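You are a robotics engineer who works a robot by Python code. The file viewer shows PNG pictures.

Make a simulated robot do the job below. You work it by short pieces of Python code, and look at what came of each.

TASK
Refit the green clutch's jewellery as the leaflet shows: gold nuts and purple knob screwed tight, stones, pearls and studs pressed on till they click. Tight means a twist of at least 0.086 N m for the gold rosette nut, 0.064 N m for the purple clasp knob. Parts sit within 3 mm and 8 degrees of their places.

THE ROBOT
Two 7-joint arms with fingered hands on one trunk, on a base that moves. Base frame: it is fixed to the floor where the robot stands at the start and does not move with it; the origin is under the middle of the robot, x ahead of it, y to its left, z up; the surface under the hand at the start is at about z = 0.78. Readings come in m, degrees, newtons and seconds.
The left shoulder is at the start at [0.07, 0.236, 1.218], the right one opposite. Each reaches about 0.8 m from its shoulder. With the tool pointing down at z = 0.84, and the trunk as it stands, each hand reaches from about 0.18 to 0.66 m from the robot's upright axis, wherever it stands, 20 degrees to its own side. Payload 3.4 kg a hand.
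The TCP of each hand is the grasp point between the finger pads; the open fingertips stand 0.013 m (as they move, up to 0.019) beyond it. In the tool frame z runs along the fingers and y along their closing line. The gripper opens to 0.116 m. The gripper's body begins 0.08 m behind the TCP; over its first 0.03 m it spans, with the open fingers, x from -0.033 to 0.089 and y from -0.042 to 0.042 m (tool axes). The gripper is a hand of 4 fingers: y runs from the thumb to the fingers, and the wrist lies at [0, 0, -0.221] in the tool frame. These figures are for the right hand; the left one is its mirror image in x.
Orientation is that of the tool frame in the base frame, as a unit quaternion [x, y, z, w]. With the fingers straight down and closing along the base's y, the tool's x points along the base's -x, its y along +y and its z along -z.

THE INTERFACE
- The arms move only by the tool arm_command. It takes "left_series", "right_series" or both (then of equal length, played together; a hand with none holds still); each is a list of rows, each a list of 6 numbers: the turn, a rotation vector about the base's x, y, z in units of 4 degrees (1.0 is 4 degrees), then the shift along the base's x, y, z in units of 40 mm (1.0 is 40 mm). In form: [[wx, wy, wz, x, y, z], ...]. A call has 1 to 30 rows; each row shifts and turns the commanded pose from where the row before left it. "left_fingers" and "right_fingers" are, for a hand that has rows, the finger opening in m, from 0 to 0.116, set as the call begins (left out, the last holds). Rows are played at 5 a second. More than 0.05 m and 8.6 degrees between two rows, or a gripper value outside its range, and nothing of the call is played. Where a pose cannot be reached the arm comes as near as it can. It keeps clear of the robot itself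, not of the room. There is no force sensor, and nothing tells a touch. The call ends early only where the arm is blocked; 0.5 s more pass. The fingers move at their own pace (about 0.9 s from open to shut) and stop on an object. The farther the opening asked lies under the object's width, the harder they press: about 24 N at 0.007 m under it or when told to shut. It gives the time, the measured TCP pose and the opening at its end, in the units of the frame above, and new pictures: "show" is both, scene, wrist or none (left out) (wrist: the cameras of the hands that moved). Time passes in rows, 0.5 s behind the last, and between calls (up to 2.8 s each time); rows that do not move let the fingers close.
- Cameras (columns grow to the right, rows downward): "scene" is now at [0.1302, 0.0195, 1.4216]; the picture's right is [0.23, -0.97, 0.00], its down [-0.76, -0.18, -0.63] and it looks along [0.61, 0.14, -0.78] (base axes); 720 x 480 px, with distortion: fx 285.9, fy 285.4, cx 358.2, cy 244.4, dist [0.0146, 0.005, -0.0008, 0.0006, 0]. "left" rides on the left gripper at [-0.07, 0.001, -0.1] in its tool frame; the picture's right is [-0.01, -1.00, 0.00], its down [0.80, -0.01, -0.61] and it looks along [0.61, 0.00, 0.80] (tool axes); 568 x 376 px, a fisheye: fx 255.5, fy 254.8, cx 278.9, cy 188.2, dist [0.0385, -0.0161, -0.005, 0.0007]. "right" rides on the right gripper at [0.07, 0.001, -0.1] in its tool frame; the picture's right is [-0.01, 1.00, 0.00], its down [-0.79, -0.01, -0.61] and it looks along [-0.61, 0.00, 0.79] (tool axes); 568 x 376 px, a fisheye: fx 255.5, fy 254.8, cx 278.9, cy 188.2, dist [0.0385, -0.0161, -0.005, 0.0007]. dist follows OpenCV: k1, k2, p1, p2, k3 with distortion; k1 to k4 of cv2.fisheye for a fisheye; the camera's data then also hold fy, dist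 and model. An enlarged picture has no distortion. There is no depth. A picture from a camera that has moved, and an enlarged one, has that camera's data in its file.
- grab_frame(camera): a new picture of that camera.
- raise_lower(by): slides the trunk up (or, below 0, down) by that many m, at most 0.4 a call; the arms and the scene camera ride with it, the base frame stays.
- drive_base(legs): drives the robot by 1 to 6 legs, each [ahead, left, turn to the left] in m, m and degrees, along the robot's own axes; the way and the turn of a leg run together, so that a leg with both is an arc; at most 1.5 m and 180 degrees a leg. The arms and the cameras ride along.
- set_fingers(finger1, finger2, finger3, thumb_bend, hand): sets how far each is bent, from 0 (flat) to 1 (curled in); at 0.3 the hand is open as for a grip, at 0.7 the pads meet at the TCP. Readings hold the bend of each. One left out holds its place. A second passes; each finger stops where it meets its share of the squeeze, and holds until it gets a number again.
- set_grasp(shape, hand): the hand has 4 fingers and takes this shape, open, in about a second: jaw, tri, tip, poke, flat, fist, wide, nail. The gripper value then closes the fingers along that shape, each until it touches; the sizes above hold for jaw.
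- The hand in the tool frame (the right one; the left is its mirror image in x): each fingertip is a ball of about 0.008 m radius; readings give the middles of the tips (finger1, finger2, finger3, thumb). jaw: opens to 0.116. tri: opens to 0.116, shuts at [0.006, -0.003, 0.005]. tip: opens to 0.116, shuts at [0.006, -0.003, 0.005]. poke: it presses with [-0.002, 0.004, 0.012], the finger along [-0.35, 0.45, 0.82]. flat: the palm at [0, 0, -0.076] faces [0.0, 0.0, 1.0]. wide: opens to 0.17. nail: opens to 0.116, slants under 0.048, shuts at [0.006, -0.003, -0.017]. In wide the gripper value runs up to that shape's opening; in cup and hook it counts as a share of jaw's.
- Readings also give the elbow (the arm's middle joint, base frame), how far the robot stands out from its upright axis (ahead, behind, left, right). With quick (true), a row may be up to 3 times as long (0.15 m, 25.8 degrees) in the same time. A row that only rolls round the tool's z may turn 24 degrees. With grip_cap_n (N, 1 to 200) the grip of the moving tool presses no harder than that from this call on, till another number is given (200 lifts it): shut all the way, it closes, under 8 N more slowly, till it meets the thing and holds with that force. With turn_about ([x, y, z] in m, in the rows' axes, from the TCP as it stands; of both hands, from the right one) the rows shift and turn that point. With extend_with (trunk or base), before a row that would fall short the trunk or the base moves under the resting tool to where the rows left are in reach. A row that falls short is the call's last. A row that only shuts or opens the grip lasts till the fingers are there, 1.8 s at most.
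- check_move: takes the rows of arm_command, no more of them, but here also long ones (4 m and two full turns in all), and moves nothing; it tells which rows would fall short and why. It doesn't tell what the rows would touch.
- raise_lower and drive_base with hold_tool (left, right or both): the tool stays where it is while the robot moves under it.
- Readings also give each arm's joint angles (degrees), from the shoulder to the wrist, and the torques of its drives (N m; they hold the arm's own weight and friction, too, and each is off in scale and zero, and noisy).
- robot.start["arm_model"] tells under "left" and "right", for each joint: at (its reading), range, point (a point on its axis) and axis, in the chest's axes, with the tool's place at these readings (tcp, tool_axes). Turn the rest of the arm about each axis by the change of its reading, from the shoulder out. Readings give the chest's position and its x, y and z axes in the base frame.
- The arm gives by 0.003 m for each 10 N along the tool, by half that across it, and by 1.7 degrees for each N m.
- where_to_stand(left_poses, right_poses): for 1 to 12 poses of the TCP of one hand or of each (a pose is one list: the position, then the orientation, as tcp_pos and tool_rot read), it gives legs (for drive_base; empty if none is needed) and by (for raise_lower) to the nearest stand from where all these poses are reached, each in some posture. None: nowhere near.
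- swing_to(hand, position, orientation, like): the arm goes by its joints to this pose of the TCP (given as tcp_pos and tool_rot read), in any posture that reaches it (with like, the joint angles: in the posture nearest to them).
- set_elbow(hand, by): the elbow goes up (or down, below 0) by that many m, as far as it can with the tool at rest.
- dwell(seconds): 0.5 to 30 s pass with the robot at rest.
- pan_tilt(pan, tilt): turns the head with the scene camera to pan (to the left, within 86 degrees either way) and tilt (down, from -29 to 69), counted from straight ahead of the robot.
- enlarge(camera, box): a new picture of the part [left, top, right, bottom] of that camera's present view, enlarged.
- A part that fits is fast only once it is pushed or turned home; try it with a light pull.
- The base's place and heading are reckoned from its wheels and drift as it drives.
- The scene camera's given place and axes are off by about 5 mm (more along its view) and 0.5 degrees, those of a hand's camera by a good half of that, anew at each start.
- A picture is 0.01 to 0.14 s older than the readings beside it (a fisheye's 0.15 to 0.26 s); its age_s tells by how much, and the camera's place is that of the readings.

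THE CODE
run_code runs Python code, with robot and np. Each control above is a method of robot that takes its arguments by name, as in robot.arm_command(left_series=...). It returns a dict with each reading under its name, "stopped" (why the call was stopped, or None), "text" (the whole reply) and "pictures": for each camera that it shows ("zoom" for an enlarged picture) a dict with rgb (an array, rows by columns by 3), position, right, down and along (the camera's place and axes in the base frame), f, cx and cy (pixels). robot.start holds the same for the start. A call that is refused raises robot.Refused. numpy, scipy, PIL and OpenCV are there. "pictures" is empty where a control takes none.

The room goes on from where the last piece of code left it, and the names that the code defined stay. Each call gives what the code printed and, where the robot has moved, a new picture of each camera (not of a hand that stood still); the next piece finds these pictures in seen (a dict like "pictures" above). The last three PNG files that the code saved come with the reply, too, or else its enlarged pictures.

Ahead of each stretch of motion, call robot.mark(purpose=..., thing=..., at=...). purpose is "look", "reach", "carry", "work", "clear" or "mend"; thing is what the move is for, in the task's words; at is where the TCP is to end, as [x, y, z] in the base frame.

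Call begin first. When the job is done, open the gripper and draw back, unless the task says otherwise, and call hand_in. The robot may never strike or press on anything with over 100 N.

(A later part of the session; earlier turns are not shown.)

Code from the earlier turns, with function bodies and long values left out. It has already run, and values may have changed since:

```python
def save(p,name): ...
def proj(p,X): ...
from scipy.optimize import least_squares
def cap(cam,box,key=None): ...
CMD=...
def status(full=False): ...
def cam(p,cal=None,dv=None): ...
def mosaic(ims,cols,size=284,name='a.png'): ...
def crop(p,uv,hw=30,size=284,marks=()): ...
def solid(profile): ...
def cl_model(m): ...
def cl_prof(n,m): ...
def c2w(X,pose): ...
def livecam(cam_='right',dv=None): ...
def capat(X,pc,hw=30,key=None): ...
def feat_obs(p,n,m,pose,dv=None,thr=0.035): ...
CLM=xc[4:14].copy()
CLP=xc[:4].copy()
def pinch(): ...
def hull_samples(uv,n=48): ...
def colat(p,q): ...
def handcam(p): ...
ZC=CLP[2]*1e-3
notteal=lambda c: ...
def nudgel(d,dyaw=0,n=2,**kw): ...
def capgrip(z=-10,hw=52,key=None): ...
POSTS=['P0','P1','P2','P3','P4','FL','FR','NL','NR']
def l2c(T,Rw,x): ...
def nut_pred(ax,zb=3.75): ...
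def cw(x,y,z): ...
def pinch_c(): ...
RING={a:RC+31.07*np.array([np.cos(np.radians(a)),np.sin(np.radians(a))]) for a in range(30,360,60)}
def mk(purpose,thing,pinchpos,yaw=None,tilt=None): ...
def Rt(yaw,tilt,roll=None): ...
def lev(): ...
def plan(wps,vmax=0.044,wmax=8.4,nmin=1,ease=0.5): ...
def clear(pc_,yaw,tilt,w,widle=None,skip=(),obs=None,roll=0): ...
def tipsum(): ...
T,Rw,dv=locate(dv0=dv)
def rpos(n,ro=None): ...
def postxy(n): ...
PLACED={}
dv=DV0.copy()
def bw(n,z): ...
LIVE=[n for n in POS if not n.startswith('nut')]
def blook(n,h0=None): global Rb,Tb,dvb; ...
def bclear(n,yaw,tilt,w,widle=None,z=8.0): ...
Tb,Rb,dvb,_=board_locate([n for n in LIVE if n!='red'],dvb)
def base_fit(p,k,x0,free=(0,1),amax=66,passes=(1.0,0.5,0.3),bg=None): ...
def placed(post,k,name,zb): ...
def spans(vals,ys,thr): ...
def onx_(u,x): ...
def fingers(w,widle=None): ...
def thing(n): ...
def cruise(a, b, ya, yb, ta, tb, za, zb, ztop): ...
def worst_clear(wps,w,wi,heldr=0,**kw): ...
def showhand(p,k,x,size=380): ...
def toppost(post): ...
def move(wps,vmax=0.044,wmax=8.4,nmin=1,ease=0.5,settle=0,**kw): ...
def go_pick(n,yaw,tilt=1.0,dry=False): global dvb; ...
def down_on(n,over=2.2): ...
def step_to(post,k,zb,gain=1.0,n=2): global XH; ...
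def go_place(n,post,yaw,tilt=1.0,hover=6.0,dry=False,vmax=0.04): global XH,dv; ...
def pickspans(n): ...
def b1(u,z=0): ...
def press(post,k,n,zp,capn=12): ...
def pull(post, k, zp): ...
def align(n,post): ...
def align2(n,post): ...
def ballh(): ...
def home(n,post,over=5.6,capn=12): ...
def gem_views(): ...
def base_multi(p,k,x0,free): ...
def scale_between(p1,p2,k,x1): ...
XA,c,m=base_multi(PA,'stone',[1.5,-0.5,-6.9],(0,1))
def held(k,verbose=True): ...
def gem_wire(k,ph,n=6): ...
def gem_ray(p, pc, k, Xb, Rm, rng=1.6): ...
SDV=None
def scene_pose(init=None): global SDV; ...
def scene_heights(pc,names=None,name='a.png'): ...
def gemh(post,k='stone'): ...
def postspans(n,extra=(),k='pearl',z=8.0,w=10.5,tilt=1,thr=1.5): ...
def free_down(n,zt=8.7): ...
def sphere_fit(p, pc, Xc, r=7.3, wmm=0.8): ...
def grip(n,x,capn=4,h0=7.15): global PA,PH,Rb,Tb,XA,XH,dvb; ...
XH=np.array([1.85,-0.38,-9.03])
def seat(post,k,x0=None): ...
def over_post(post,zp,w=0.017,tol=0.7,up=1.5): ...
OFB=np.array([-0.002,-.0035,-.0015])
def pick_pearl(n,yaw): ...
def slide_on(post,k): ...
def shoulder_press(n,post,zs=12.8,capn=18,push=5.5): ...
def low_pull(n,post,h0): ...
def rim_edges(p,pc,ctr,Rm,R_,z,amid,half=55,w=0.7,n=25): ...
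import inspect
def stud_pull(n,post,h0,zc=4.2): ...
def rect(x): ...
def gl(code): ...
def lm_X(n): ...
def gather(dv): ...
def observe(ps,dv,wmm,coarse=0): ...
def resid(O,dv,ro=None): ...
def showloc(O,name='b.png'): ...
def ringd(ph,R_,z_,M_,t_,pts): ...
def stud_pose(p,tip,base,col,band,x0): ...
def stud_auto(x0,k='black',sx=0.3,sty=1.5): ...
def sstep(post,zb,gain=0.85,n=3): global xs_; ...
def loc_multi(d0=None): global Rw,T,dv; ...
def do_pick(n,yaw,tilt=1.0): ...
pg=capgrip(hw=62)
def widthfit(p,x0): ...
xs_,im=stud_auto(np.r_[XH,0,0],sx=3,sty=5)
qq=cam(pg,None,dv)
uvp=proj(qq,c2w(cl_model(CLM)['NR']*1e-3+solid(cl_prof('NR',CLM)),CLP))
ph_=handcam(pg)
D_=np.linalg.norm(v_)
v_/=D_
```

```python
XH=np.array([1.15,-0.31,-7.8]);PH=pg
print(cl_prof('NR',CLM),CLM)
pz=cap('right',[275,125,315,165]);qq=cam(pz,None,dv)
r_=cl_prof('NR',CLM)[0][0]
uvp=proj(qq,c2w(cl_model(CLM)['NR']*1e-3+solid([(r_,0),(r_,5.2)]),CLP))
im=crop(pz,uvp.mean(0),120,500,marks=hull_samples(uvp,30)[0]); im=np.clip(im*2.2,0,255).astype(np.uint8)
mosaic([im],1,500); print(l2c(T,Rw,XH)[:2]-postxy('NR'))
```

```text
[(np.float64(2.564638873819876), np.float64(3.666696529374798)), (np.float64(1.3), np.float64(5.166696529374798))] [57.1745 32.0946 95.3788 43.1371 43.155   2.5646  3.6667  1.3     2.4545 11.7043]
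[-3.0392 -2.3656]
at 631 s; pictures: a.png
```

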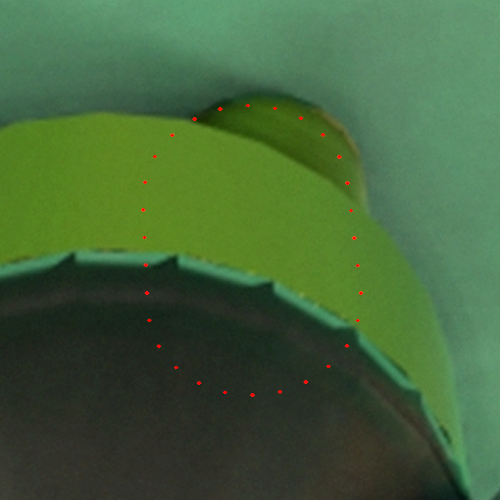

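```python
i0=step_to('NR','black',toppost('NR')+2.4,gain=0.9,n=3)
ims=slide_on('NR','black'); b=l2c(T,Rw,XH)
mosaic([i0]+ims,4,380); print(l2c(T,Rw,XH), postxy('NR')); tipsum()
```

```text
loc FR:24 SR:30 dv [ 0.14  0.09 -0.42  3.61 -1.4  -1.78] sd [0.18 0.37 0.76] cost 3 | pinch [ 96.6  -44.01  14.68] true-cmd [3.6 3.4 2.5]
  in hand [ 1.15 -0.25 -7.81] cost 2 n 30 gem shift [0, 0, 0.97]
  asked [ 2.74  2.13 -4.67] went [ 3.58  2.42 -5.4 ] base 6.87 miss [0.49 0.04] F [ 0.6  0.1 -2.1]
loc FR:24 SR:30 dv [ 0.13  0.25 -0.42  3.92 -1.61 -2.73] sd [0.18 0.37 0.75] cost 3 | pinch [ 96.9  -43.56  13.58] true-cmd [4.1 2.7 2.2]
  in hand [ 1.15 -0.29 -7.85] cost 2 n 30 gem shift [0, 0, 0.96]
  asked [-0.41 -0.03 -0.77] went [ 0.29  0.45 -1.1 ] base 5.73 miss [0.81 0.5 ] F [-0.2  0.1  0.9]
loc FR:24 SR:30 dv [ 0.08  0.22 -0.39  2.3  -2.23 -2.69] sd [0.21 0.4  0.76] cost 3 | pinch [ 96.19 -44.52   9.72] true-cmd [3.6 2.8 1.1]
  in hand [ 1.15 -0.43 -8.19] cost 3 n 30 gem shift [1, -1, 0.87]
  asked [-0.69 -0.43 -2.83] went [-0.71 -0.96 -3.86] base 1.52 miss [ 0.2  -0.36] F [-0.3 -0.1 -0.4]
[ 95.5832 -43.5162   1.5235] [ 95.3788 -43.155 ]
  t 634.0 op 8.3 gap1 11.7 (mid -0.0) z1 -18.2 -18.6 | gap2 -2.3 z2 -17.8 -18.2
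at 634 s; pictures: scene, right, a.png
```

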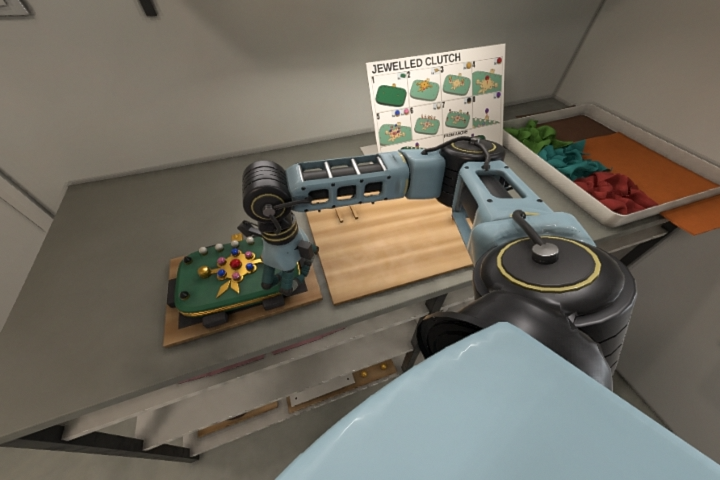

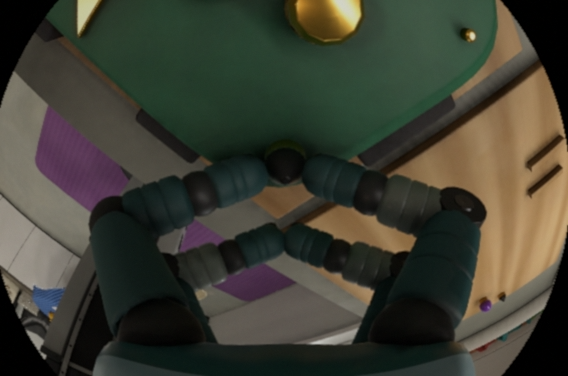

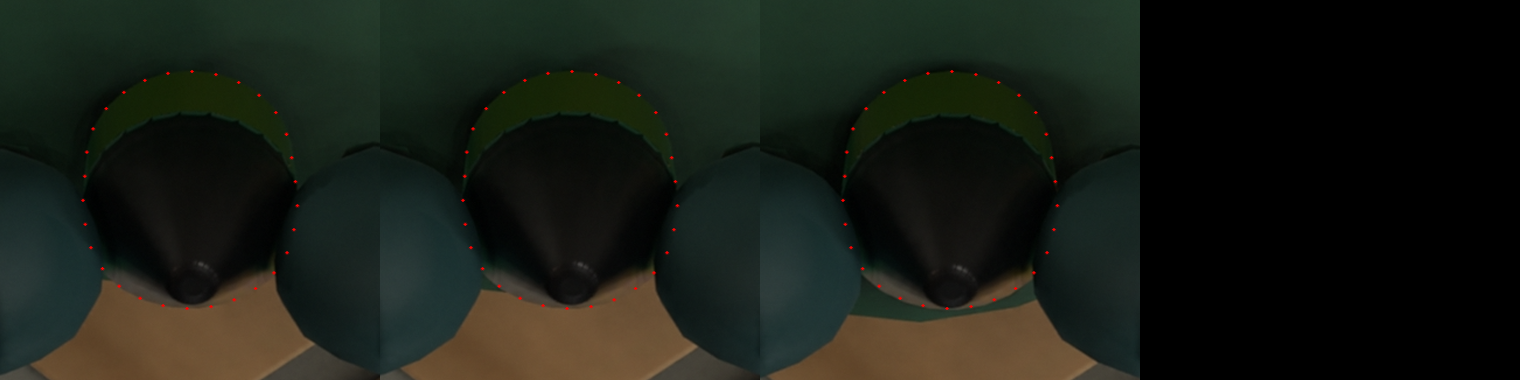

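```python
h0,Fz,ims=shoulder_press('black4','NR',zs=13.2,capn=18,push=5.2); mosaic(ims,2,380); print(h0,Fz)
```

```text
loc FR:24 SR:31 dv [ 0.1   0.31 -0.49  2.93 -2.09 -3.06] sd [0.18 0.39 0.76] cost 4 | pinch [ 95.9  -43.43  14.13] true-cmd [3.3 2.2 1.1]
  post in the hand [  0.69   0.03 -14.12]
loc FR:24 SR:32 dv [ 0.12  0.17 -0.44  2.9  -2.59 -2.42] sd [0.18 0.37 0.75] cost 3 | pinch [ 95.56 -42.85  14.41] true-cmd [3.7 1.8 2.1]
  post in the hand [  0.01   0.28 -14.41]
  seat: base height 0.22 side miss -0.09 cost 2 n 30 
  t 638.1 op 4.1 gap1 4.9 (mid 0.7) z1 -18.6 -18.2 | gap2 -4.9 z2 -20.4 -20.2
  F [ 0.7  0.2 -7.3]
loc FR:24 SR:32 dv [ 0.16  0.18 -0.49  3.84 -1.28 -2.09] sd [0.19 0.38 0.74] cost 4 | pinch [ 94.91 -43.06  12.5 ] true-cmd [3.5 2.5 5.4]
  seat: base height -0.50 side miss -0.31 cost 2 n 30 
0.21922697823284487 -7.316810263411573
at 638 s; pictures: scene, right, a.png
```

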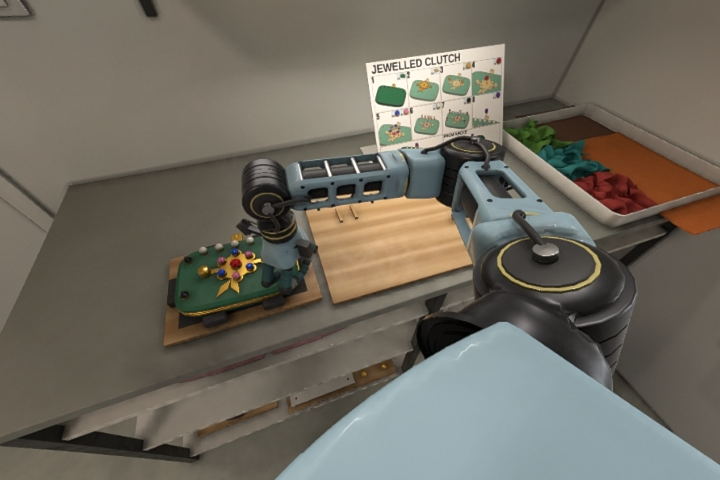

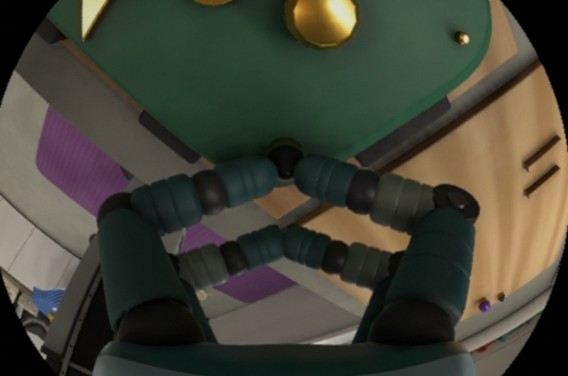

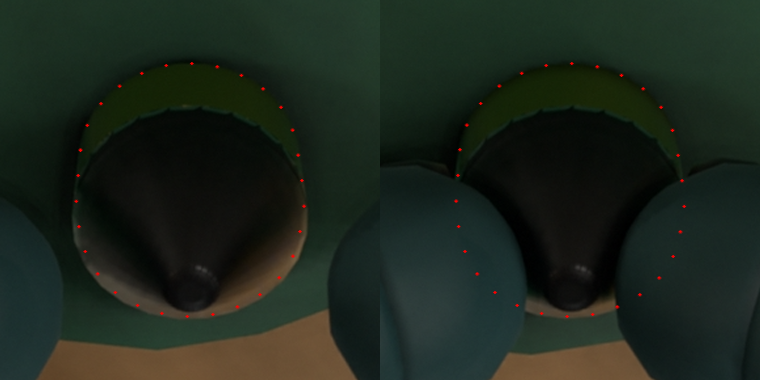

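```python
h1,h2,ims=stud_pull('black4','NR',h0,zc=5.0); mosaic(ims,2,380); print(pinch_c())
```

```text
loc FR:24 SR:32 dv [ 0.16  0.34 -0.45  2.76  0.09 -2.84] sd [0.2  0.41 0.74] cost 5 | pinch [ 94.91 -41.71   8.24] true-cmd [4.9 2.7 3.2]
  seat: base height -0.18 side miss -0.37 cost 5 n 30 
  F [0.  0.3 0. ]
  t 641.0 op 8.2 gap1 11.8 (mid 0.0) z1 -17.9 -18.2 | gap2 -2.1 z2 -18.4 -17.9
  tips at 9.3
loc FR:24 SR:32 dv [ 0.08  0.36 -0.42  3.49 -2.4  -3.66] sd [0.19 0.38 0.76] cost 5 | pinch [ 96.   -42.08  14.44] true-cmd [4.5 1.6 2.9]
  t 642.2 op 5.4 gap1 5.4 (mid -0.6) z1 -18.9 -18.4 | gap2 -3.8 z2 -17.5 -18.4
  seat: base height -0.05 side miss -0.32 cost 2 n 30 
  loose 0.22 pressed -0.18 pulled -0.05 F [ 1.   0.1 -1. ]
[ 96.0043 -42.0785  14.4362]
at 642 s; pictures: scene, a.png
```

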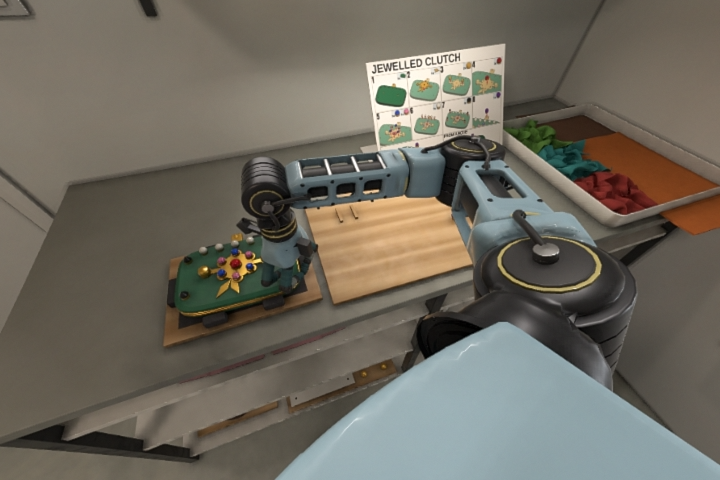

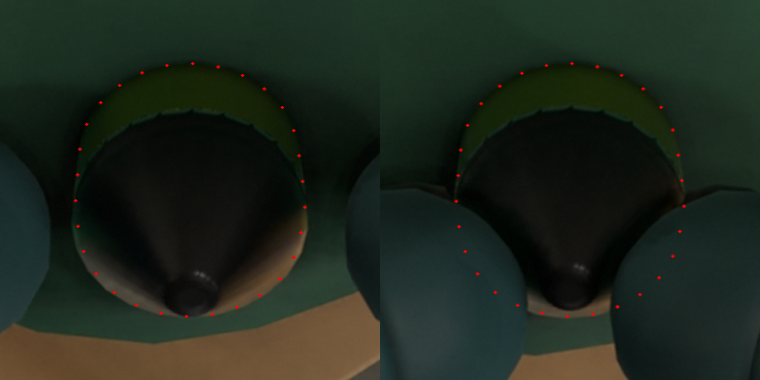

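```python
placed('NR','black','black4',-0.3)
for y in list(range(-40,40,10))+list(range(100,300,10)): print(y,bclear('black3',y,1,24),bclear('black3',y,1,10,-3),end=' | ')
print()
for y in (255,262,270): go_pick('black3',y,dry=True)
```

```text
-40 (37.9, 'knob') (35.9, 'knob') | -30 (34.6, 'knob') (33.7, 'knob') | -20 (31.1, 'knob') (30.5, 'knob') | -10 (26.5, 'knob') (26.4, 'knob') | 0 (21.1, 'knob') (20.9, 'knob') | 10 (14.4, 'knob') (14.5, 'knob') | 20 (7.1, 'knob') (7.2, 'knob') | 30 (-0.6, 'knob') (-0.3, 'knob') | 100 (-7.9, 'knob') (-8.8, 'knob') | 110 (-7.5, 'knob') (-8.2, 'knob') | 120 (-5.2, 'knob') (-6.9, 'knob') | 130 (0.2, 'knob') (-4.2, 'knob') | 140 (6.7, 'knob') (-1.4, 'knob') | 150 (-0.1, 'knob') (-4.4, 'knob') | 160 (-5.5, 'knob') (-7.1, 'knob') | 170 (-7.4, 'knob') (-8.2, 'knob') | 180 (-8.2, 'knob') (-8.9, 'knob') | 190 (-8.4, 'knob') (-8.8, 'knob') | 200 (-6.0, 'knob') (-4.5, 'knob') | 210 (-0.1, 'knob') (0.2, 'knob') | 220 (-7.3, 'knob') (-6.6, 'knob') | 230 (-9.2, 'knob') (-9.4, 'knob') | 240 (-7.3, 'knob') (-6.7, 'knob') | 250 (-0.2, 'knob') (0.1, 'knob') | 260 (7.5, 'knob') (7.6, 'knob') | 270 (14.8, 'knob') (14.8, 'knob') | 280 (21.4, 'knob') (21.2, 'knob') | 290 (26.8, 'knob') (26.6, 'knob') | 
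(16, [4.0, 15.0, 23.0, 43.0, 62.0, 83.0, 98.0, 100.0, 109.0, 104.0, 72.0, 47.0, 38.0, 33.0, 25.0, 21.0, 9.0], 'ik 0.00', 'j7', array([ -53., -161.]))
(16, [4.0, 15.0, 24.0, 43.0, 64.0, 86.0, 98.0, 98.0, 108.0, 106.0, 72.0, 48.0, 37.0, 32.0, 26.0, 21.0, 8.0], 'ik 0.00', 'j7', array([ -53., -168.]))
(16, [4.0, 15.0, 24.0, 44.0, 65.0, 89.0, 97.0, 96.0, 107.0, 106.0, 73.0, 50.0, 36.0, 32.0, 27.0, 21.0, 8.0], 'ik 5.65', 'j7', array([ -54., -171.]))
at 642 s; pictures: none, as the robot has not moved
```

```python
ims=do_pick('black3',258); status()
```

```text
(16, [4.0, 15.0, 23.0, 43.0, 63.0, 84.0, 98.0, 99.0, 109.0, 106.0, 72.0, 48.0, 37.0, 33.0, 25.0, 21.0, 9.0], 'ik 0.00', 'j7', array([ -53., -164.]))
board ['black3', 'knob'] dv [0.23 0.06 0.55 0.33 0.05 0.53] height 23.4 +-0.3 pinch-cmd [1.6 4.4 2.9]
fit black [ -0.58   0.47 -22.45  -0.    -0.06  -0.08] n 47 cost 23.4
  F [-0.7  0.  -4.5]
  t 647.9 op 24.3 gap1 24.2 (mid 0.4) z1 -17.9 -17.8 | gap2 25.1 z2 -16.9 -17.4
board ['black3', 'knob'] dv [ 0.08  0.06  0.39  0.89  0.37 -0.97] height 6.9 +-0.2 pinch-cmd [1.7 5.  3.8]
fit black [-0.87 -1.29 -6.75 -0.   -0.06  0.05] n 47 cost 12.1
  t 649.5 op 8.2 gap1 11.7 (mid 0.5) z1 -18.0 -18.7 | gap2 -2.3 z2 -17.4 -18.0
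board ['knob'] dv [ 0.04 -0.04  0.29 -2.09  0.46 -1.24] height 6.5 +-0.3 pinch-cmd [-1.1  5.3  3.4]
  on board [-1.05 -0.5  -7.02] cost 4 30
t 649.5 stop None tcp [ 0.6761 -0.1178  0.7817] yaw 258.0 err mm [0.9 4.6 6.3] deg [-0.22  0.    0.23] open 0.0082
  q [55.1, 99.9, -82.0, 75.2, -78.0, 66.4, -164.3] tau [3.39, 7.05, 4.71, -0.97, 0.04, 0.0, -0.13]
at 650 s; pictures: scene, right, a.png
```

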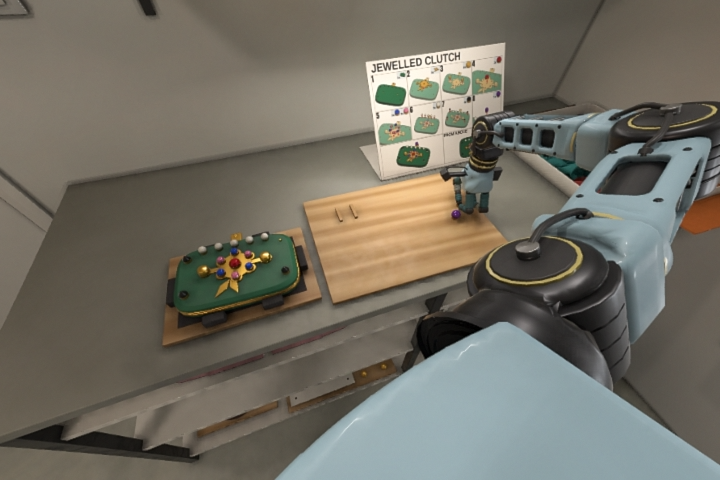

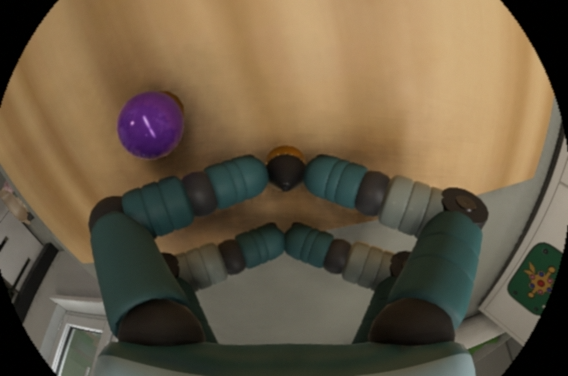

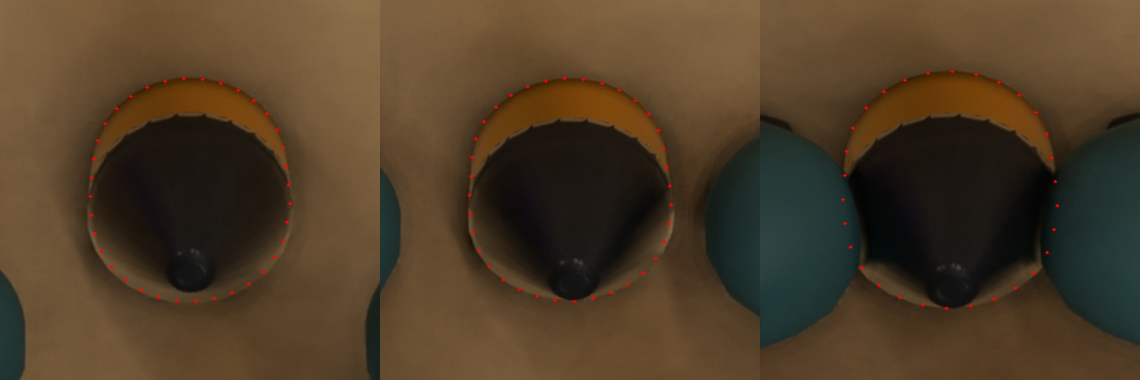

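```python
def scene_pose2():
    global SDV
    ps=livecam('scene');pc=cam(ps,None,SDV)
    L_=[('post',n,capat(cw(*postxy(n),4),pc,hw=12)) for n in POSTS if n not in PLACED]+[('petal','R%d'%a,capat(cw(*rpos('R%d'%a),4),pc,hw=12)) for a in RING]
    L_+=[('part',n,capat(cw(*postxy(n),7),pc,hw=12)) for n in PLACED if n[0]=='P']+[('lm',n,capat(cw(*postxy(n),9),pc,hw=13)) for n in('SL','SR')]
    d=SDV.copy()
    for w in(1.5,0.8,0.6):
        O=observe(L_,d,w);s=least_squares(lambda x:np.r_[resid(O,x),(x-SDV)/np.array([.3,.3,.3,3,3,3.])],d);d=s.x
    print('scene',' '.join('%s:%d'%(o['n'],o['w'].sum()) for o in O),d.round(2),'cost %.0f'%s.cost);SDV=d;return cam(ps,None,d)
for n_ in ['P0','P1','P2','P3','P4']: PLACED[n_]=('pearl',-0.1)
pcs=scene_pose2(); out=scene_heights(pcs,['FL','NL','NR','P0','P2','P4'],name='b.png')
pk_=cap('right',[100,70,210,180]); save(pk_,'a.png')
```

```text
scene FR:24 R30:17 R90:13 R150:13 R210:20 R270:11 R330:23 P3:12 P1:12 SL:39 SR:35 [-0.1  -0.35 -0.64 -0.62  0.27  5.83] cost 18
FL above seat 0.24 sideways -0.15
NL above seat 0.56 sideways -0.13
NR above seat 0.27 sideways 0.33
P0 above seat 0.13 sideways -0.07
P2 above seat 0.11 sideways -0.05
P4 above seat -0.10 sideways 0.02
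at 650 s; pictures: b.png, a.png
```

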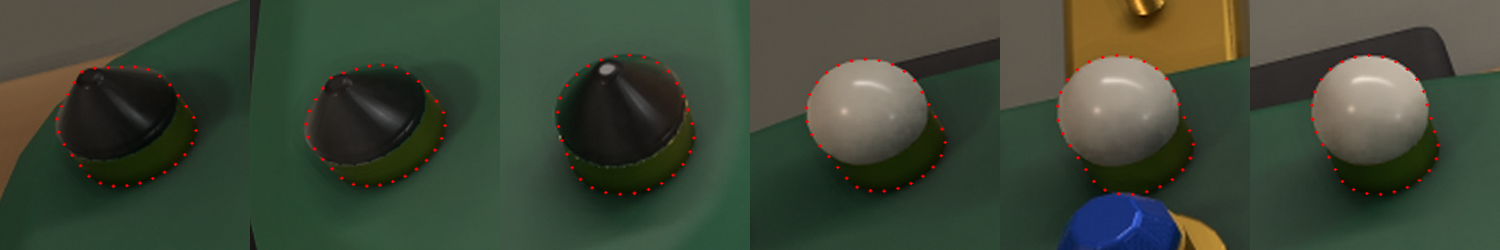

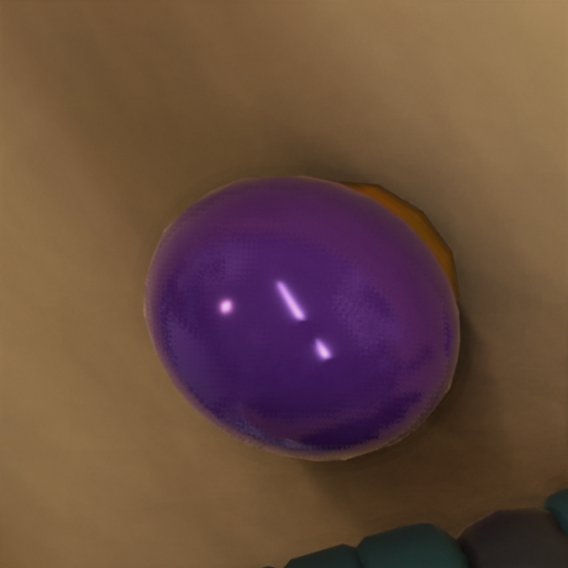

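```python
OFC=np.array([-.004,-0.002,-.0025])
go_place('black3','FR',280,vmax=0.0215,hover=7,dry=True)
im=go_place('black3','FR',280,vmax=0.0215,hover=7)
mosaic([im],1,480); status()
```

```text
(29, [9.0, 12.0, 18.0, 25.0, 27.0, 29.0, 34.0, 38.0, 38.0, 44.0, 55.0, 70.0, 87.0, 107.0, 99.0, 86.0, 78.0, 76.0, 78.0, 78.0, 81.0, 80.0, 68.0, 53.0, 42.0, 34.0, 26.0, 19.0, 13.0, 1.0], 'ik 0.00', 'j7', array([-165., -118.]))
(29, [9.0, 12.0, 18.0, 25.0, 27.0, 29.0, 34.0, 38.0, 38.0, 44.0, 55.0, 70.0, 87.0, 107.0, 99.0, 86.0, 78.0, 76.0, 78.0, 78.0, 81.0, 80.0, 68.0, 53.0, 42.0, 34.0, 26.0, 19.0, 13.0, 1.0], 'ik 0.00', 'j7', array([-165., -118.]))
Traceback (most recent call last):
  File "code295", line 4, in <module>
    im=go_place('black3','FR',280,vmax=0.0215,hover=7)
AssertionError
at 650 s; pictures: none, as the robot has not moved
```

```python
im=go_place('black3','FR',280,vmax=0.0226,hover=7)
mosaic([im],1,480); status()
```

```text
(27, [9.0, 13.0, 19.0, 25.0, 28.0, 31.0, 36.0, 38.0, 41.0, 51.0, 66.0, 84.0, 104.0, 99.0, 86.0, 77.0, 76.0, 78.0, 78.0, 82.0, 74.0, 59.0, 46.0, 36.0, 28.0, 20.0, 13.0, 1.0], 'ik 0.00', 'j7', array([-165., -118.]))
  t 655.9 op 7.5 gap1 11.7 (mid 0.5) z1 -18.0 -18.7 | gap2 -2.3 z2 -17.4 -18.0
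loc P3:21 P4:23 NR:33 SR:24 dv [-0.13  0.42 -0.64  1.95 -2.16 -1.02] sd [0.06 0.06 0.32] cost 12 | pinch [94.96 42.   19.48] true-cmd [3.5 1.5 2.3]
  in hand [-1.05 -0.43 -8.49] cost 2 n 30 gem shift [-1, -9, 0.78]
  base [95.99 42.49 11.  ] miss [ 0.61 -0.65]
t 655.9 stop None tcp [0.647  0.3476 0.8348] yaw 280.0 err mm [1.6 2.3 3.7] deg [-0.31  0.06 -0.02] open 0.0075
  q [69.4, 50.0, -71.9, 94.3, -103.4, 94.1, -117.7] tau [12.97, 1.62, 6.34, 1.61, 0.03, -0.04, -0.05]
at 656 s; pictures: scene, right, a.png
```

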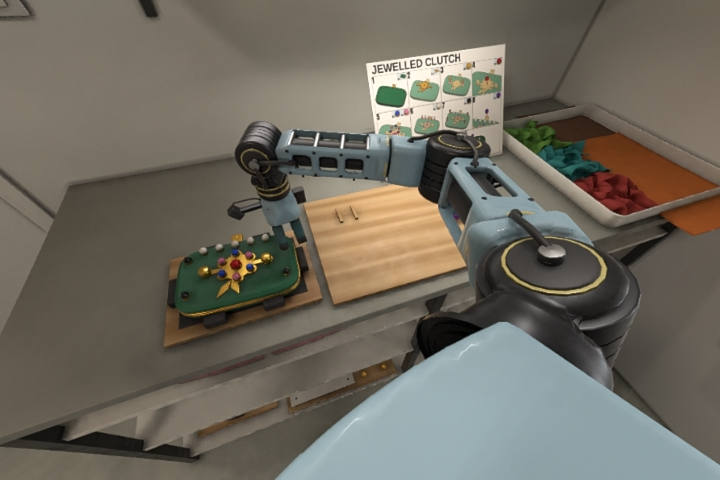

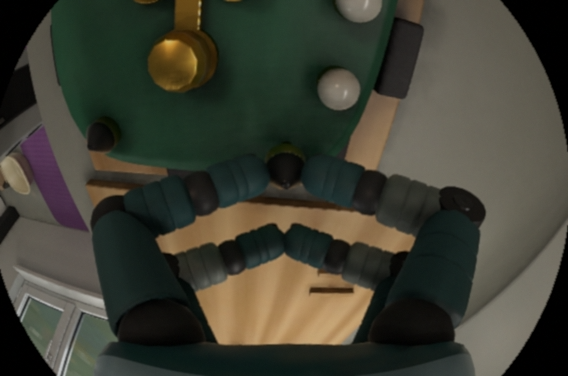

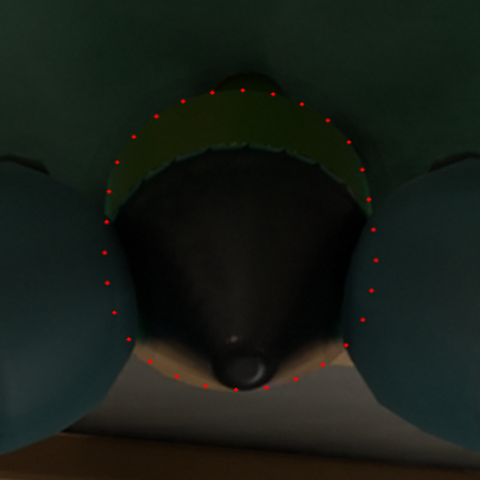

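```python
pg=capgrip(hw=62);print(scale_between(PA,pg,'black',XA))
XH=base_multi(pg,'black',[-0.65,-0.4,-7.7],(1,2))[0];PH=pg;print(XH)
ims=slide_on('FR','black'); b=l2c(T,Rw,XH)
if b[2]>2.4: ims.append(step_to('FR','black',1.4,gain=0.9))
mosaic(ims,4,380); print(l2c(T,Rw,XH), postxy('FR')); tipsum()
```

```text
[(0.659, 0.995, array([-9, -2])), (0.655, 0.99, array([-9, -2])), (0.655, 1.0, array([-10,  -2]))]
[-0.65   -0.4095 -7.7242]
loc P3:18 P4:34 NR:31 SR:26 dv [-0.18  0.47 -0.76  1.84 -0.9  -1.64] sd [0.05 0.08 0.31] cost 11 | pinch [95.25 43.04 14.56] true-cmd [4. 1. 3.]
  in hand [-0.65 -0.36 -7.77] cost 2 n 30 gem shift [0, 0, 0.93]
  asked [-0.18  0.61 -5.66] went [ 0.29  1.04 -4.92] base 6.79 miss [0.53 0.27] F [ 0.1  0.3 -0.8]
loc R330:17 P3:20 P4:26 NR:32 SR:25 dv [-0.2   0.58 -0.76  2.2  -1.91 -0.37] sd [0.05 0.04 0.25] cost 14 | pinch [94.37 42.97 11.59] true-cmd [4.1 1.4 3.9]
  in hand [-0.65 -0.37 -7.82] cost 2 n 30 gem shift [0, 0, 0.93]
  asked [-0.45 -0.23 -3.89] went [-0.88 -0.07 -2.97] base 3.77 miss [-0.37  0.21] F [ 0.2 -0.1  0.1]
loc P3:19 P4:27 NR:30 SR:25 dv [-0.24  0.43 -0.73  1.98 -2.58 -1.03] sd [0.05 0.09 0.31] cost 8 | pinch [94.36 42.42  9.67] true-cmd [3.7 1.8 4.4]
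  in hand [-0.65 -0.39 -7.75] cost 2 n 30 gem shift [0, 0, 0.93]
  asked [ 0.33 -0.19 -2.37] went [-0.01 -0.56 -1.92] base 1.92 miss [-0.38 -0.32] F [-0.5  0.2 -1.6]
[95.0004 42.8186  1.9245] [95.3788 43.1371]
  t 658.2 op 7.5 gap1 11.7 (mid 0.5) z1 -18.0 -18.7 | gap2 -2.3 z2 -17.4 -18.0
at 658 s; pictures: scene, right, a.png
```

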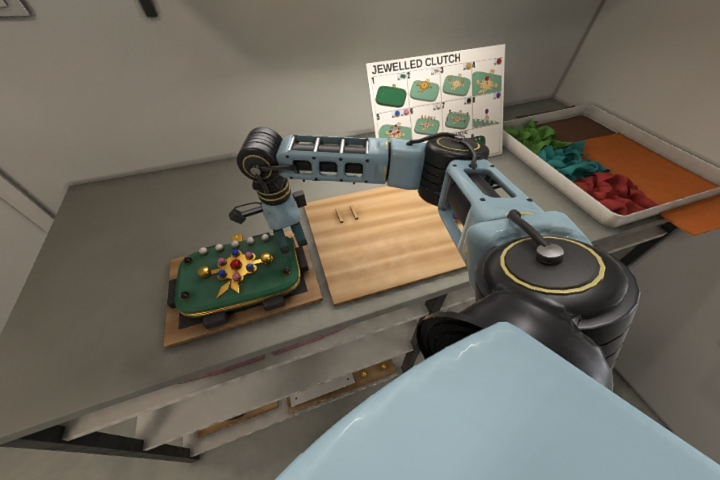

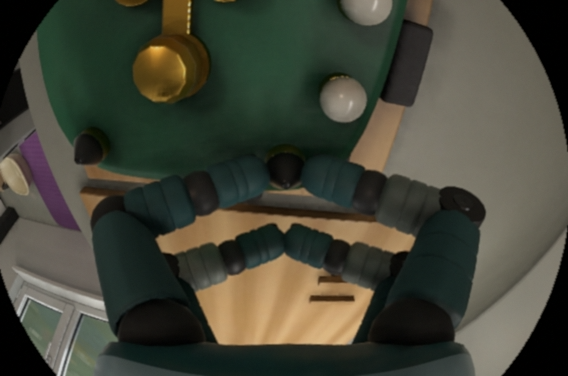

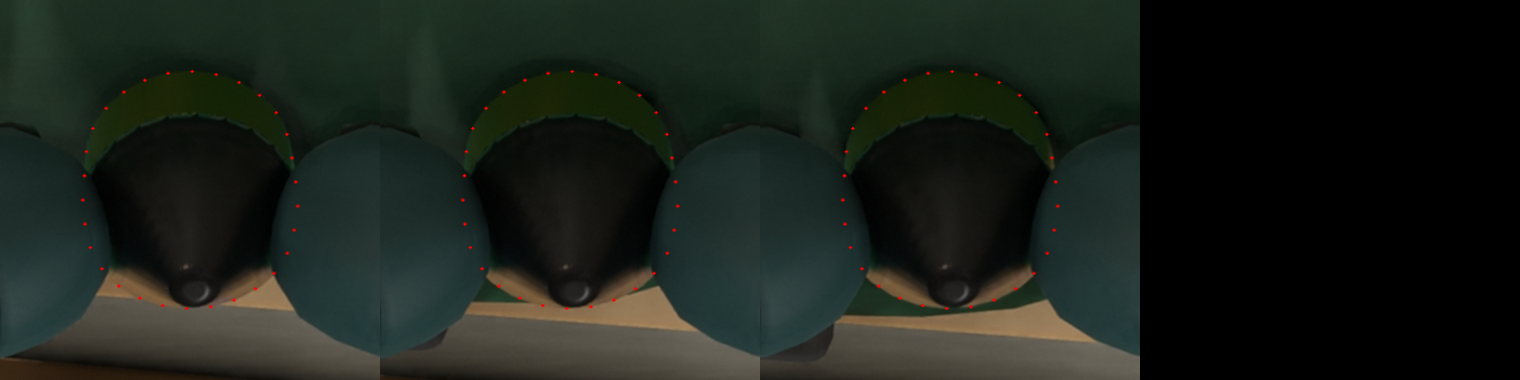

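```python
h0,Fz,ims=shoulder_press('black3','FR',zs=13.2,capn=18,push=5.5); mosaic(ims,2,380); print(h0,Fz)
```

```text
loc P3:17 P4:34 NR:32 SR:25 dv [-0.2   0.46 -0.66  1.49 -2.03 -2.51] sd [0.05 0.09 0.32] cost 12 | pinch [94.68 42.49 11.79] true-cmd [3.1 2.4 2. ]
  post in the hand [ -0.71  -0.68 -11.79]
loc P3:18 P4:27 NR:32 SR:26 dv [-0.22  0.48 -0.73  2.14 -1.62 -3.07] sd [0.05 0.09 0.32] cost 11 | pinch [94.97 42.94 12.2 ] true-cmd [3.2 2.7 1.2]
  post in the hand [ -0.36  -0.28 -12.2 ]
  seat: base height 0.98 side miss 0.47 cost 4 n 30 
  t 662.4 op 5.3 gap1 5.8 (mid 0.1) z1 -19.2 -18.8 | gap2 -5.6 z2 -19.1 -18.3
  F [-1.3  0.8 -9.3]
loc P3:19 P4:28 NR:31 SR:27 dv [-0.11  0.56 -0.66  3.16 -1.75 -1.72] sd [0.05 0.08 0.33] cost 12 | pinch [95.34 43.37 11.17] true-cmd [3.7 2.3 5.7]
  seat: base height -0.66 side miss 0.06 cost 3 n 30 
0.9782090117277376 -9.275561061442863
at 662 s; pictures: scene, a.png
```

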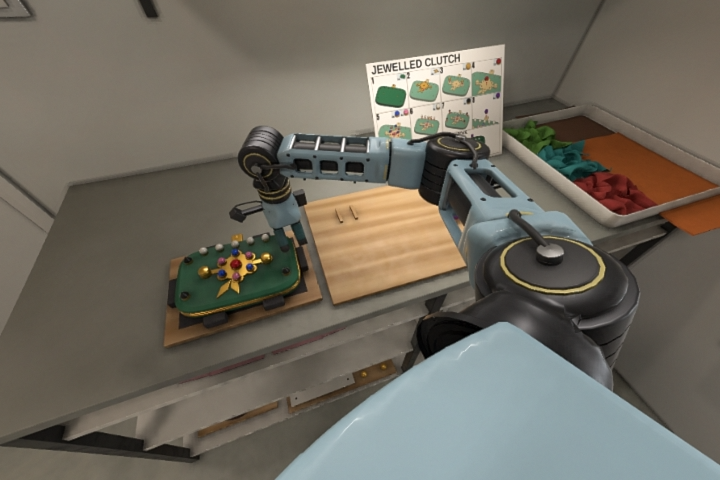

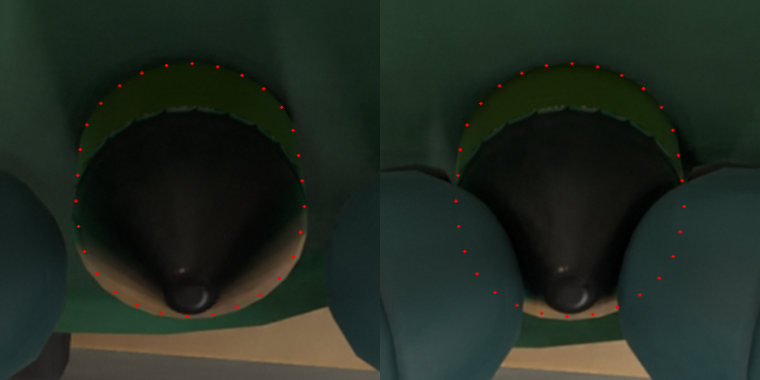

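```python
h1,h2,ims=stud_pull('black3','FR',h0,zc=4.2); mosaic(ims,2,380); print(pinch_c())
```

```text
loc P3:16 P4:34 NR:30 SR:26 dv [-0.01  0.56 -0.66  1.6  -0.94 -2.32] sd [0.05 0.1  0.31] cost 10 | pinch [95.61 42.67  7.04] true-cmd [3.1 2.  2.8]
  seat: base height -0.59 side miss 0.03 cost 5 n 30 
  F [-0.2  0.2 -3.8]
  t 665.5 op 8.0 gap1 12.8 (mid 0.3) z1 -18.4 -18.1 | gap2 -1.1 z2 -16.2 -16.6
  tips at 8.3
loc P3:17 P4:29 NR:31 SR:27 dv [ 0.    0.42 -0.67  2.24 -0.95 -1.65] sd [0.05 0.08 0.33] cost 11 | pinch [95.84 43.57 12.56] true-cmd [4.  1.8 1.9]
  t 666.5 op 5.9 gap1 6.5 (mid -0.2) z1 -18.1 -18.6 | gap2 -3.5 z2 -16.8 -17.3
  seat: base height -0.61 side miss 0.04 cost 4 n 30 
  loose 0.98 pressed -0.59 pulled -0.61 F [-0.2 -0.3  1.1]
[95.8448 43.5721 12.5556]
at 667 s; pictures: scene, a.png
```

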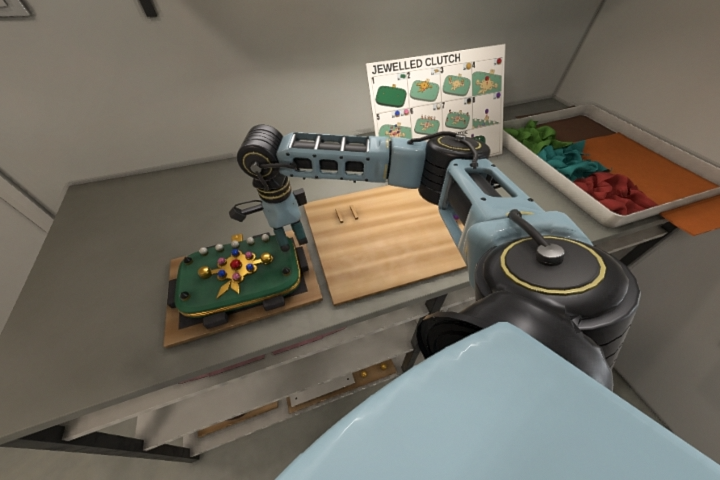

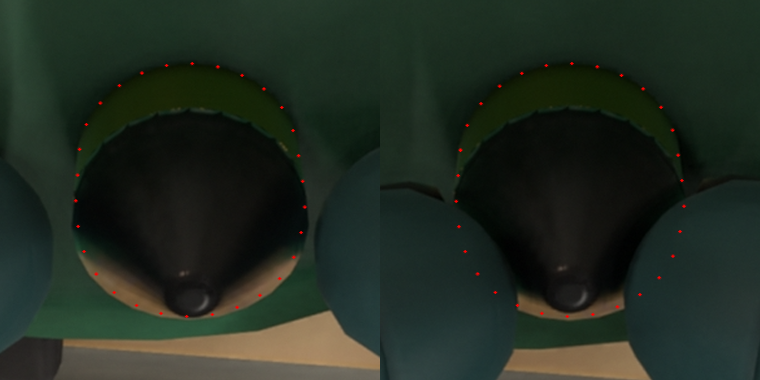

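```python
placed('FR','black','black3',-0.3)
Kxy=postxy('K'); yy=np.arange(0,360,5)
def row(z,tilt,w,wi):
    v=[clear([*Kxy,z],y,tilt,w,wi,skip=['K']) for y in yy]
    return np.array([[a[0][0],a[1][0]] for a in v])
for z,tilt,w,wi in[(12,1,20,-3),(9.2,1,20,-3),(9.2,1,27,27),(9.2,-6,20,-3),(9.2,12,20,-3)]:
    v=row(z,tilt,w,wi);print(z,tilt,w,'active',spans(v[:,0],yy,1.5),'idle',spans(v[:,1],yy,1.5))
for dz in(9,11,13):
    w=2*np.sqrt(18.4**2-dz**2)-16
    for tilt in(6,9,12,15):
        v=row(9.2+dz-1,tilt,w,-3);v2=row(9.2+dz+2,tilt,w+8,w+8);print('shoulder',dz,'gap %.1f'%w,'tilt',tilt,v.min(0),'open',v2.min(0))
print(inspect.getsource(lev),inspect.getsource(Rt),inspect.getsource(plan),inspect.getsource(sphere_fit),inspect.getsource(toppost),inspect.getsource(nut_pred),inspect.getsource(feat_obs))
```

```text
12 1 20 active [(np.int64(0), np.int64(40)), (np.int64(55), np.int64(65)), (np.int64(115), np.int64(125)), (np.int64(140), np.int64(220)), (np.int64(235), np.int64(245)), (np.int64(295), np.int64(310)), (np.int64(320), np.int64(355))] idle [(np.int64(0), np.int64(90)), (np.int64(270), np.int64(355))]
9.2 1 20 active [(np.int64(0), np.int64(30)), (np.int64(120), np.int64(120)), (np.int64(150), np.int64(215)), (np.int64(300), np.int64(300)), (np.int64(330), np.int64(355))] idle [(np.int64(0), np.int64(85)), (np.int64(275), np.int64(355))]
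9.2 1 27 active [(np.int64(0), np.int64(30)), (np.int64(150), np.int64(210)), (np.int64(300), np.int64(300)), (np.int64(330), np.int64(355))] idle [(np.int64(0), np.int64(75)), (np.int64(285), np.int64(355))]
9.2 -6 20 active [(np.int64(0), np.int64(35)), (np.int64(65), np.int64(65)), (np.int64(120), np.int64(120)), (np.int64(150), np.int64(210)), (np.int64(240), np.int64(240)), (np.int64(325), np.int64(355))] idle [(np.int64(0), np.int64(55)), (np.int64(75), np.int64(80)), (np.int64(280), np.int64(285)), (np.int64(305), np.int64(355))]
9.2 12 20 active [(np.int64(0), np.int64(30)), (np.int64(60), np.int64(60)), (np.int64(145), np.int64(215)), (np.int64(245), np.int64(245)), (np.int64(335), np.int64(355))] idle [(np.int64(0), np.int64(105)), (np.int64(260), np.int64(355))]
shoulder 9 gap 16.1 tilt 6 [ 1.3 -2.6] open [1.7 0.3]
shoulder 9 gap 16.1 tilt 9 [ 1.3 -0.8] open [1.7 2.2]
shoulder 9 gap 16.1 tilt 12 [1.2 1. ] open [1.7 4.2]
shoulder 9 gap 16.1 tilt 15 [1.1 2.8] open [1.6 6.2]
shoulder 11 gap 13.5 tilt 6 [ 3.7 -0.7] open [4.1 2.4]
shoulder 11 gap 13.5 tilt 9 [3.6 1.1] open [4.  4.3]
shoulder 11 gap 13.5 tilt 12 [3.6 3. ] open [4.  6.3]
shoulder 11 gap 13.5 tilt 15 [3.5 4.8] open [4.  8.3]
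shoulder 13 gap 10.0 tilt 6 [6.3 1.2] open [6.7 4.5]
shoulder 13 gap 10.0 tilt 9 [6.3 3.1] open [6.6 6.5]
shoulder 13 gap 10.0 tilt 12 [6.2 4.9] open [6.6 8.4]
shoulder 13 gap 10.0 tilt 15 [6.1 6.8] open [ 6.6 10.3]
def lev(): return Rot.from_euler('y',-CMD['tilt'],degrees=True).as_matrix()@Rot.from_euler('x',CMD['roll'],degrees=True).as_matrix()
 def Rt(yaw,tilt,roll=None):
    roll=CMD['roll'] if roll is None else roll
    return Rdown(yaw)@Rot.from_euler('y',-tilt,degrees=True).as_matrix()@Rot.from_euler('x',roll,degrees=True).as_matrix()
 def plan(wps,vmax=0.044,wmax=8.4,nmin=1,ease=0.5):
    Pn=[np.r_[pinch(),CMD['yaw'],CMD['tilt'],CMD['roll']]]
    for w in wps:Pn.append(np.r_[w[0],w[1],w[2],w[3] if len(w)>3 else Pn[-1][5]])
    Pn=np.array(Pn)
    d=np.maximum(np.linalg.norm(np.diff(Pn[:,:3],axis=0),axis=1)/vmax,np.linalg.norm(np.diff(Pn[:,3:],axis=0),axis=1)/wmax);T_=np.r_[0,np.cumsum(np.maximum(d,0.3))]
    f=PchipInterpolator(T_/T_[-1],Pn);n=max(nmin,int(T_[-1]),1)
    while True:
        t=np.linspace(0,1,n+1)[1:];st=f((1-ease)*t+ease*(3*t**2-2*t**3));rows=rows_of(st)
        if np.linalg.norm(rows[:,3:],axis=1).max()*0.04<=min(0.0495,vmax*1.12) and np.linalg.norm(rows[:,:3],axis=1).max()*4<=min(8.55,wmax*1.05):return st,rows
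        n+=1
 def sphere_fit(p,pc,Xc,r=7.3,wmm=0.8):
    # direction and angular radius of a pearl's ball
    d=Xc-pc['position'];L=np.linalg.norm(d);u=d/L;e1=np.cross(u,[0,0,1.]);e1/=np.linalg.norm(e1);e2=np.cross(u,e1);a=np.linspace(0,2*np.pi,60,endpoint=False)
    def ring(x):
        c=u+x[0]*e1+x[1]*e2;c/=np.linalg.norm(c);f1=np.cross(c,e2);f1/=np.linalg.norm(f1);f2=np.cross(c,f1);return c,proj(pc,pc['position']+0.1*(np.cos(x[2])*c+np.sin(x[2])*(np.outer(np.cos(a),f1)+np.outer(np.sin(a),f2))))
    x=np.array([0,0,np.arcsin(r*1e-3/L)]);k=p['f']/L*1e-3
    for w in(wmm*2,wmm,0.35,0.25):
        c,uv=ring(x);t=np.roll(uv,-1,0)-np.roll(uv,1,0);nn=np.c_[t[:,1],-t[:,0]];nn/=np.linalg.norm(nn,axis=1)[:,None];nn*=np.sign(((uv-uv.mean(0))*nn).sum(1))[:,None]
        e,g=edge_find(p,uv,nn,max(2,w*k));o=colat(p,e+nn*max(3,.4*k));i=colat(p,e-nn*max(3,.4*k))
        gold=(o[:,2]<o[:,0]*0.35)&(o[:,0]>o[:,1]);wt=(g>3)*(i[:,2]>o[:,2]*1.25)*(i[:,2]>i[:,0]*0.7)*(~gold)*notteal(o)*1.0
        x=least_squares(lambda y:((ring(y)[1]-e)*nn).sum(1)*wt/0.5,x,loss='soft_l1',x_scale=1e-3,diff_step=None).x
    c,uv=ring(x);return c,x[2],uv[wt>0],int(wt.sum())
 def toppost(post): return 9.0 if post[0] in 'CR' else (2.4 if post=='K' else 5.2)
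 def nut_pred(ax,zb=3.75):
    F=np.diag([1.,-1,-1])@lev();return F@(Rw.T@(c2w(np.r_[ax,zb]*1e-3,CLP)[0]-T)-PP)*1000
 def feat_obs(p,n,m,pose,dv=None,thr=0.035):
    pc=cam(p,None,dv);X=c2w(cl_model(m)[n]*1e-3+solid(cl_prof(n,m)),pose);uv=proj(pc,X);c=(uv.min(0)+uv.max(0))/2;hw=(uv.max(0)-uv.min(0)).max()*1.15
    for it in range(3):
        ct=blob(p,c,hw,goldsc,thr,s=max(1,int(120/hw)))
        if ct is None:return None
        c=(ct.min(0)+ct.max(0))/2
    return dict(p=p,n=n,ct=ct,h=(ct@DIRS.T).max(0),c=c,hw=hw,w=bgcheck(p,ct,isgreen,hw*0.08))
at 667 s; pictures: none, as the robot has not moved
```

```python
def go_pick_knob(yaw,dry=False):
    global dvb
    a=pinch();b=bw('knob',29)+OFB
    wps=cruise(a,b,CMD['yaw'],yaw,CMD['tilt'],1.0,max(a[2]+0.010,ZC+0.029),b[2]+0.018,(ZC+0.045,ZC+0.026))
    print(worst_clear(wps,31,31,vmax=0.04))
    if dry:return
    mk('reach',thing('knob'),bw('knob',15),yaw,1.0);move(wps,vmax=0.04,settle=2,right_fingers=0.031);dvb=np.array([0,0,0,0,0,-1.5])
print(thing('knob'),LIVE)
go_pick_knob(150,dry=True)
go_pick_knob(150); x,im,h=blook('knob'); mosaic([im],1,480); status()
```

```text
purple clasp knob ['knob']
(23, [3.0, 14.0, 18.0, 22.0, 28.0, 34.0, 37.0, 40.0, 47.0, 59.0, 76.0, 83.0, 96.0, 99.0, 73.0, 59.0, 46.0, 36.0, 30.0, 28.0, 27.0, 23.0, 17.0, 4.0], 'ik 0.00', 'j7', array([-114.,  -43.]))
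(23, [3.0, 14.0, 18.0, 22.0, 28.0, 34.0, 37.0, 40.0, 47.0, 59.0, 76.0, 83.0, 96.0, 99.0, 73.0, 59.0, 46.0, 36.0, 30.0, 28.0, 27.0, 23.0, 17.0, 4.0], 'ik 0.00', 'j7', array([-114.,  -43.]))
board ['knob'] dv [-0.   -0.03  0.25 -0.71 -0.04 -2.26] height 26.8 +-0.4 pinch-cmd [-0.7  2.4 -0.7]
fit knob [  1.95   2.26 -26.59  -0.    -0.05   0.24] n 48 cost 14.9
t 671.8 stop None tcp [ 0.624  -0.0583  0.8021] yaw 150.0 err mm [0.9 1.  2.3] deg [0.13 0.15 0.09] open 0.0311
  q [56.6, 110.7, -82.4, 98.7, -80.6, 65.5, -43.1] tau [1.87, 7.36, 5.94, -0.07, 0.0, -0.1, 0.01]
at 672 s; pictures: scene, right, a.png
```

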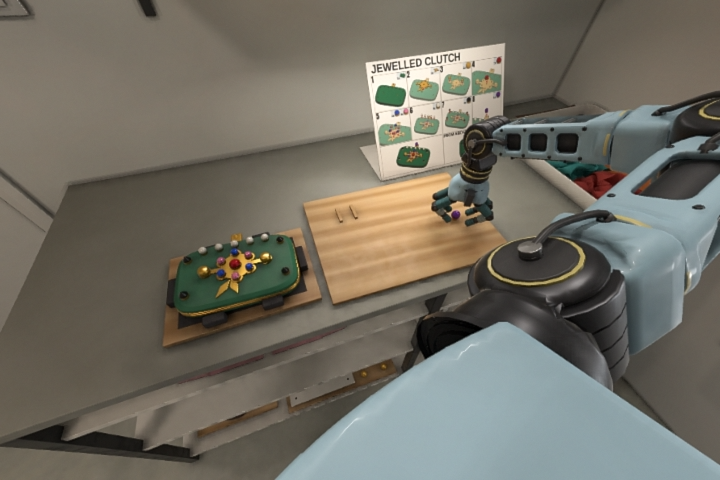

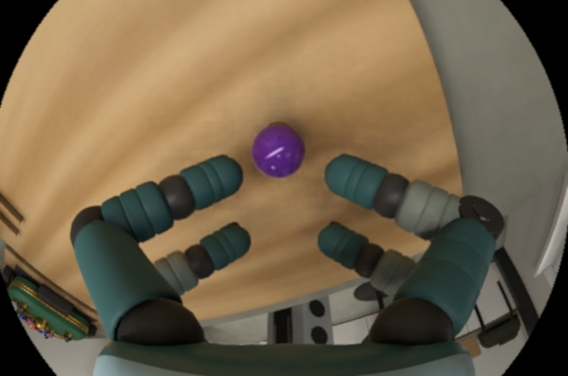

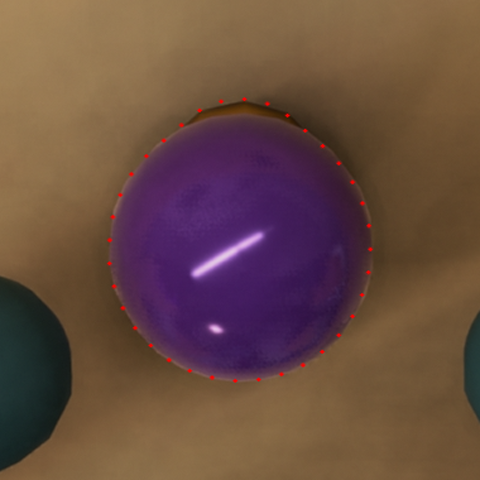

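```python
nudgel([x[0]*0.9,x[1]*0.9+0.3,x[2]+14.0],n=3,settle=1);tipsum()
x,im,h=blook('knob'); pK0=capgrip(z=-8,hw=62); mosaic([im,crop(pK0,np.array([284,284]),200,500)],2,500)
```

```text
t 672.7 op 31.1 gap1 30.0 (mid 0.4) z1 -17.9 -18.0 | gap2 29.8 z2 -17.8 -18.2
board ['knob'] dv [-0.05 -0.09  0.25 -2.59  0.75 -0.06] height 17.1 +-0.3 pinch-cmd [-1.7  2.7  2.2]
fit knob [  0.87   0.28 -17.42   0.     0.05   0.22] n 45 cost 13.0
at 673 s; pictures: scene, right, a.png
```

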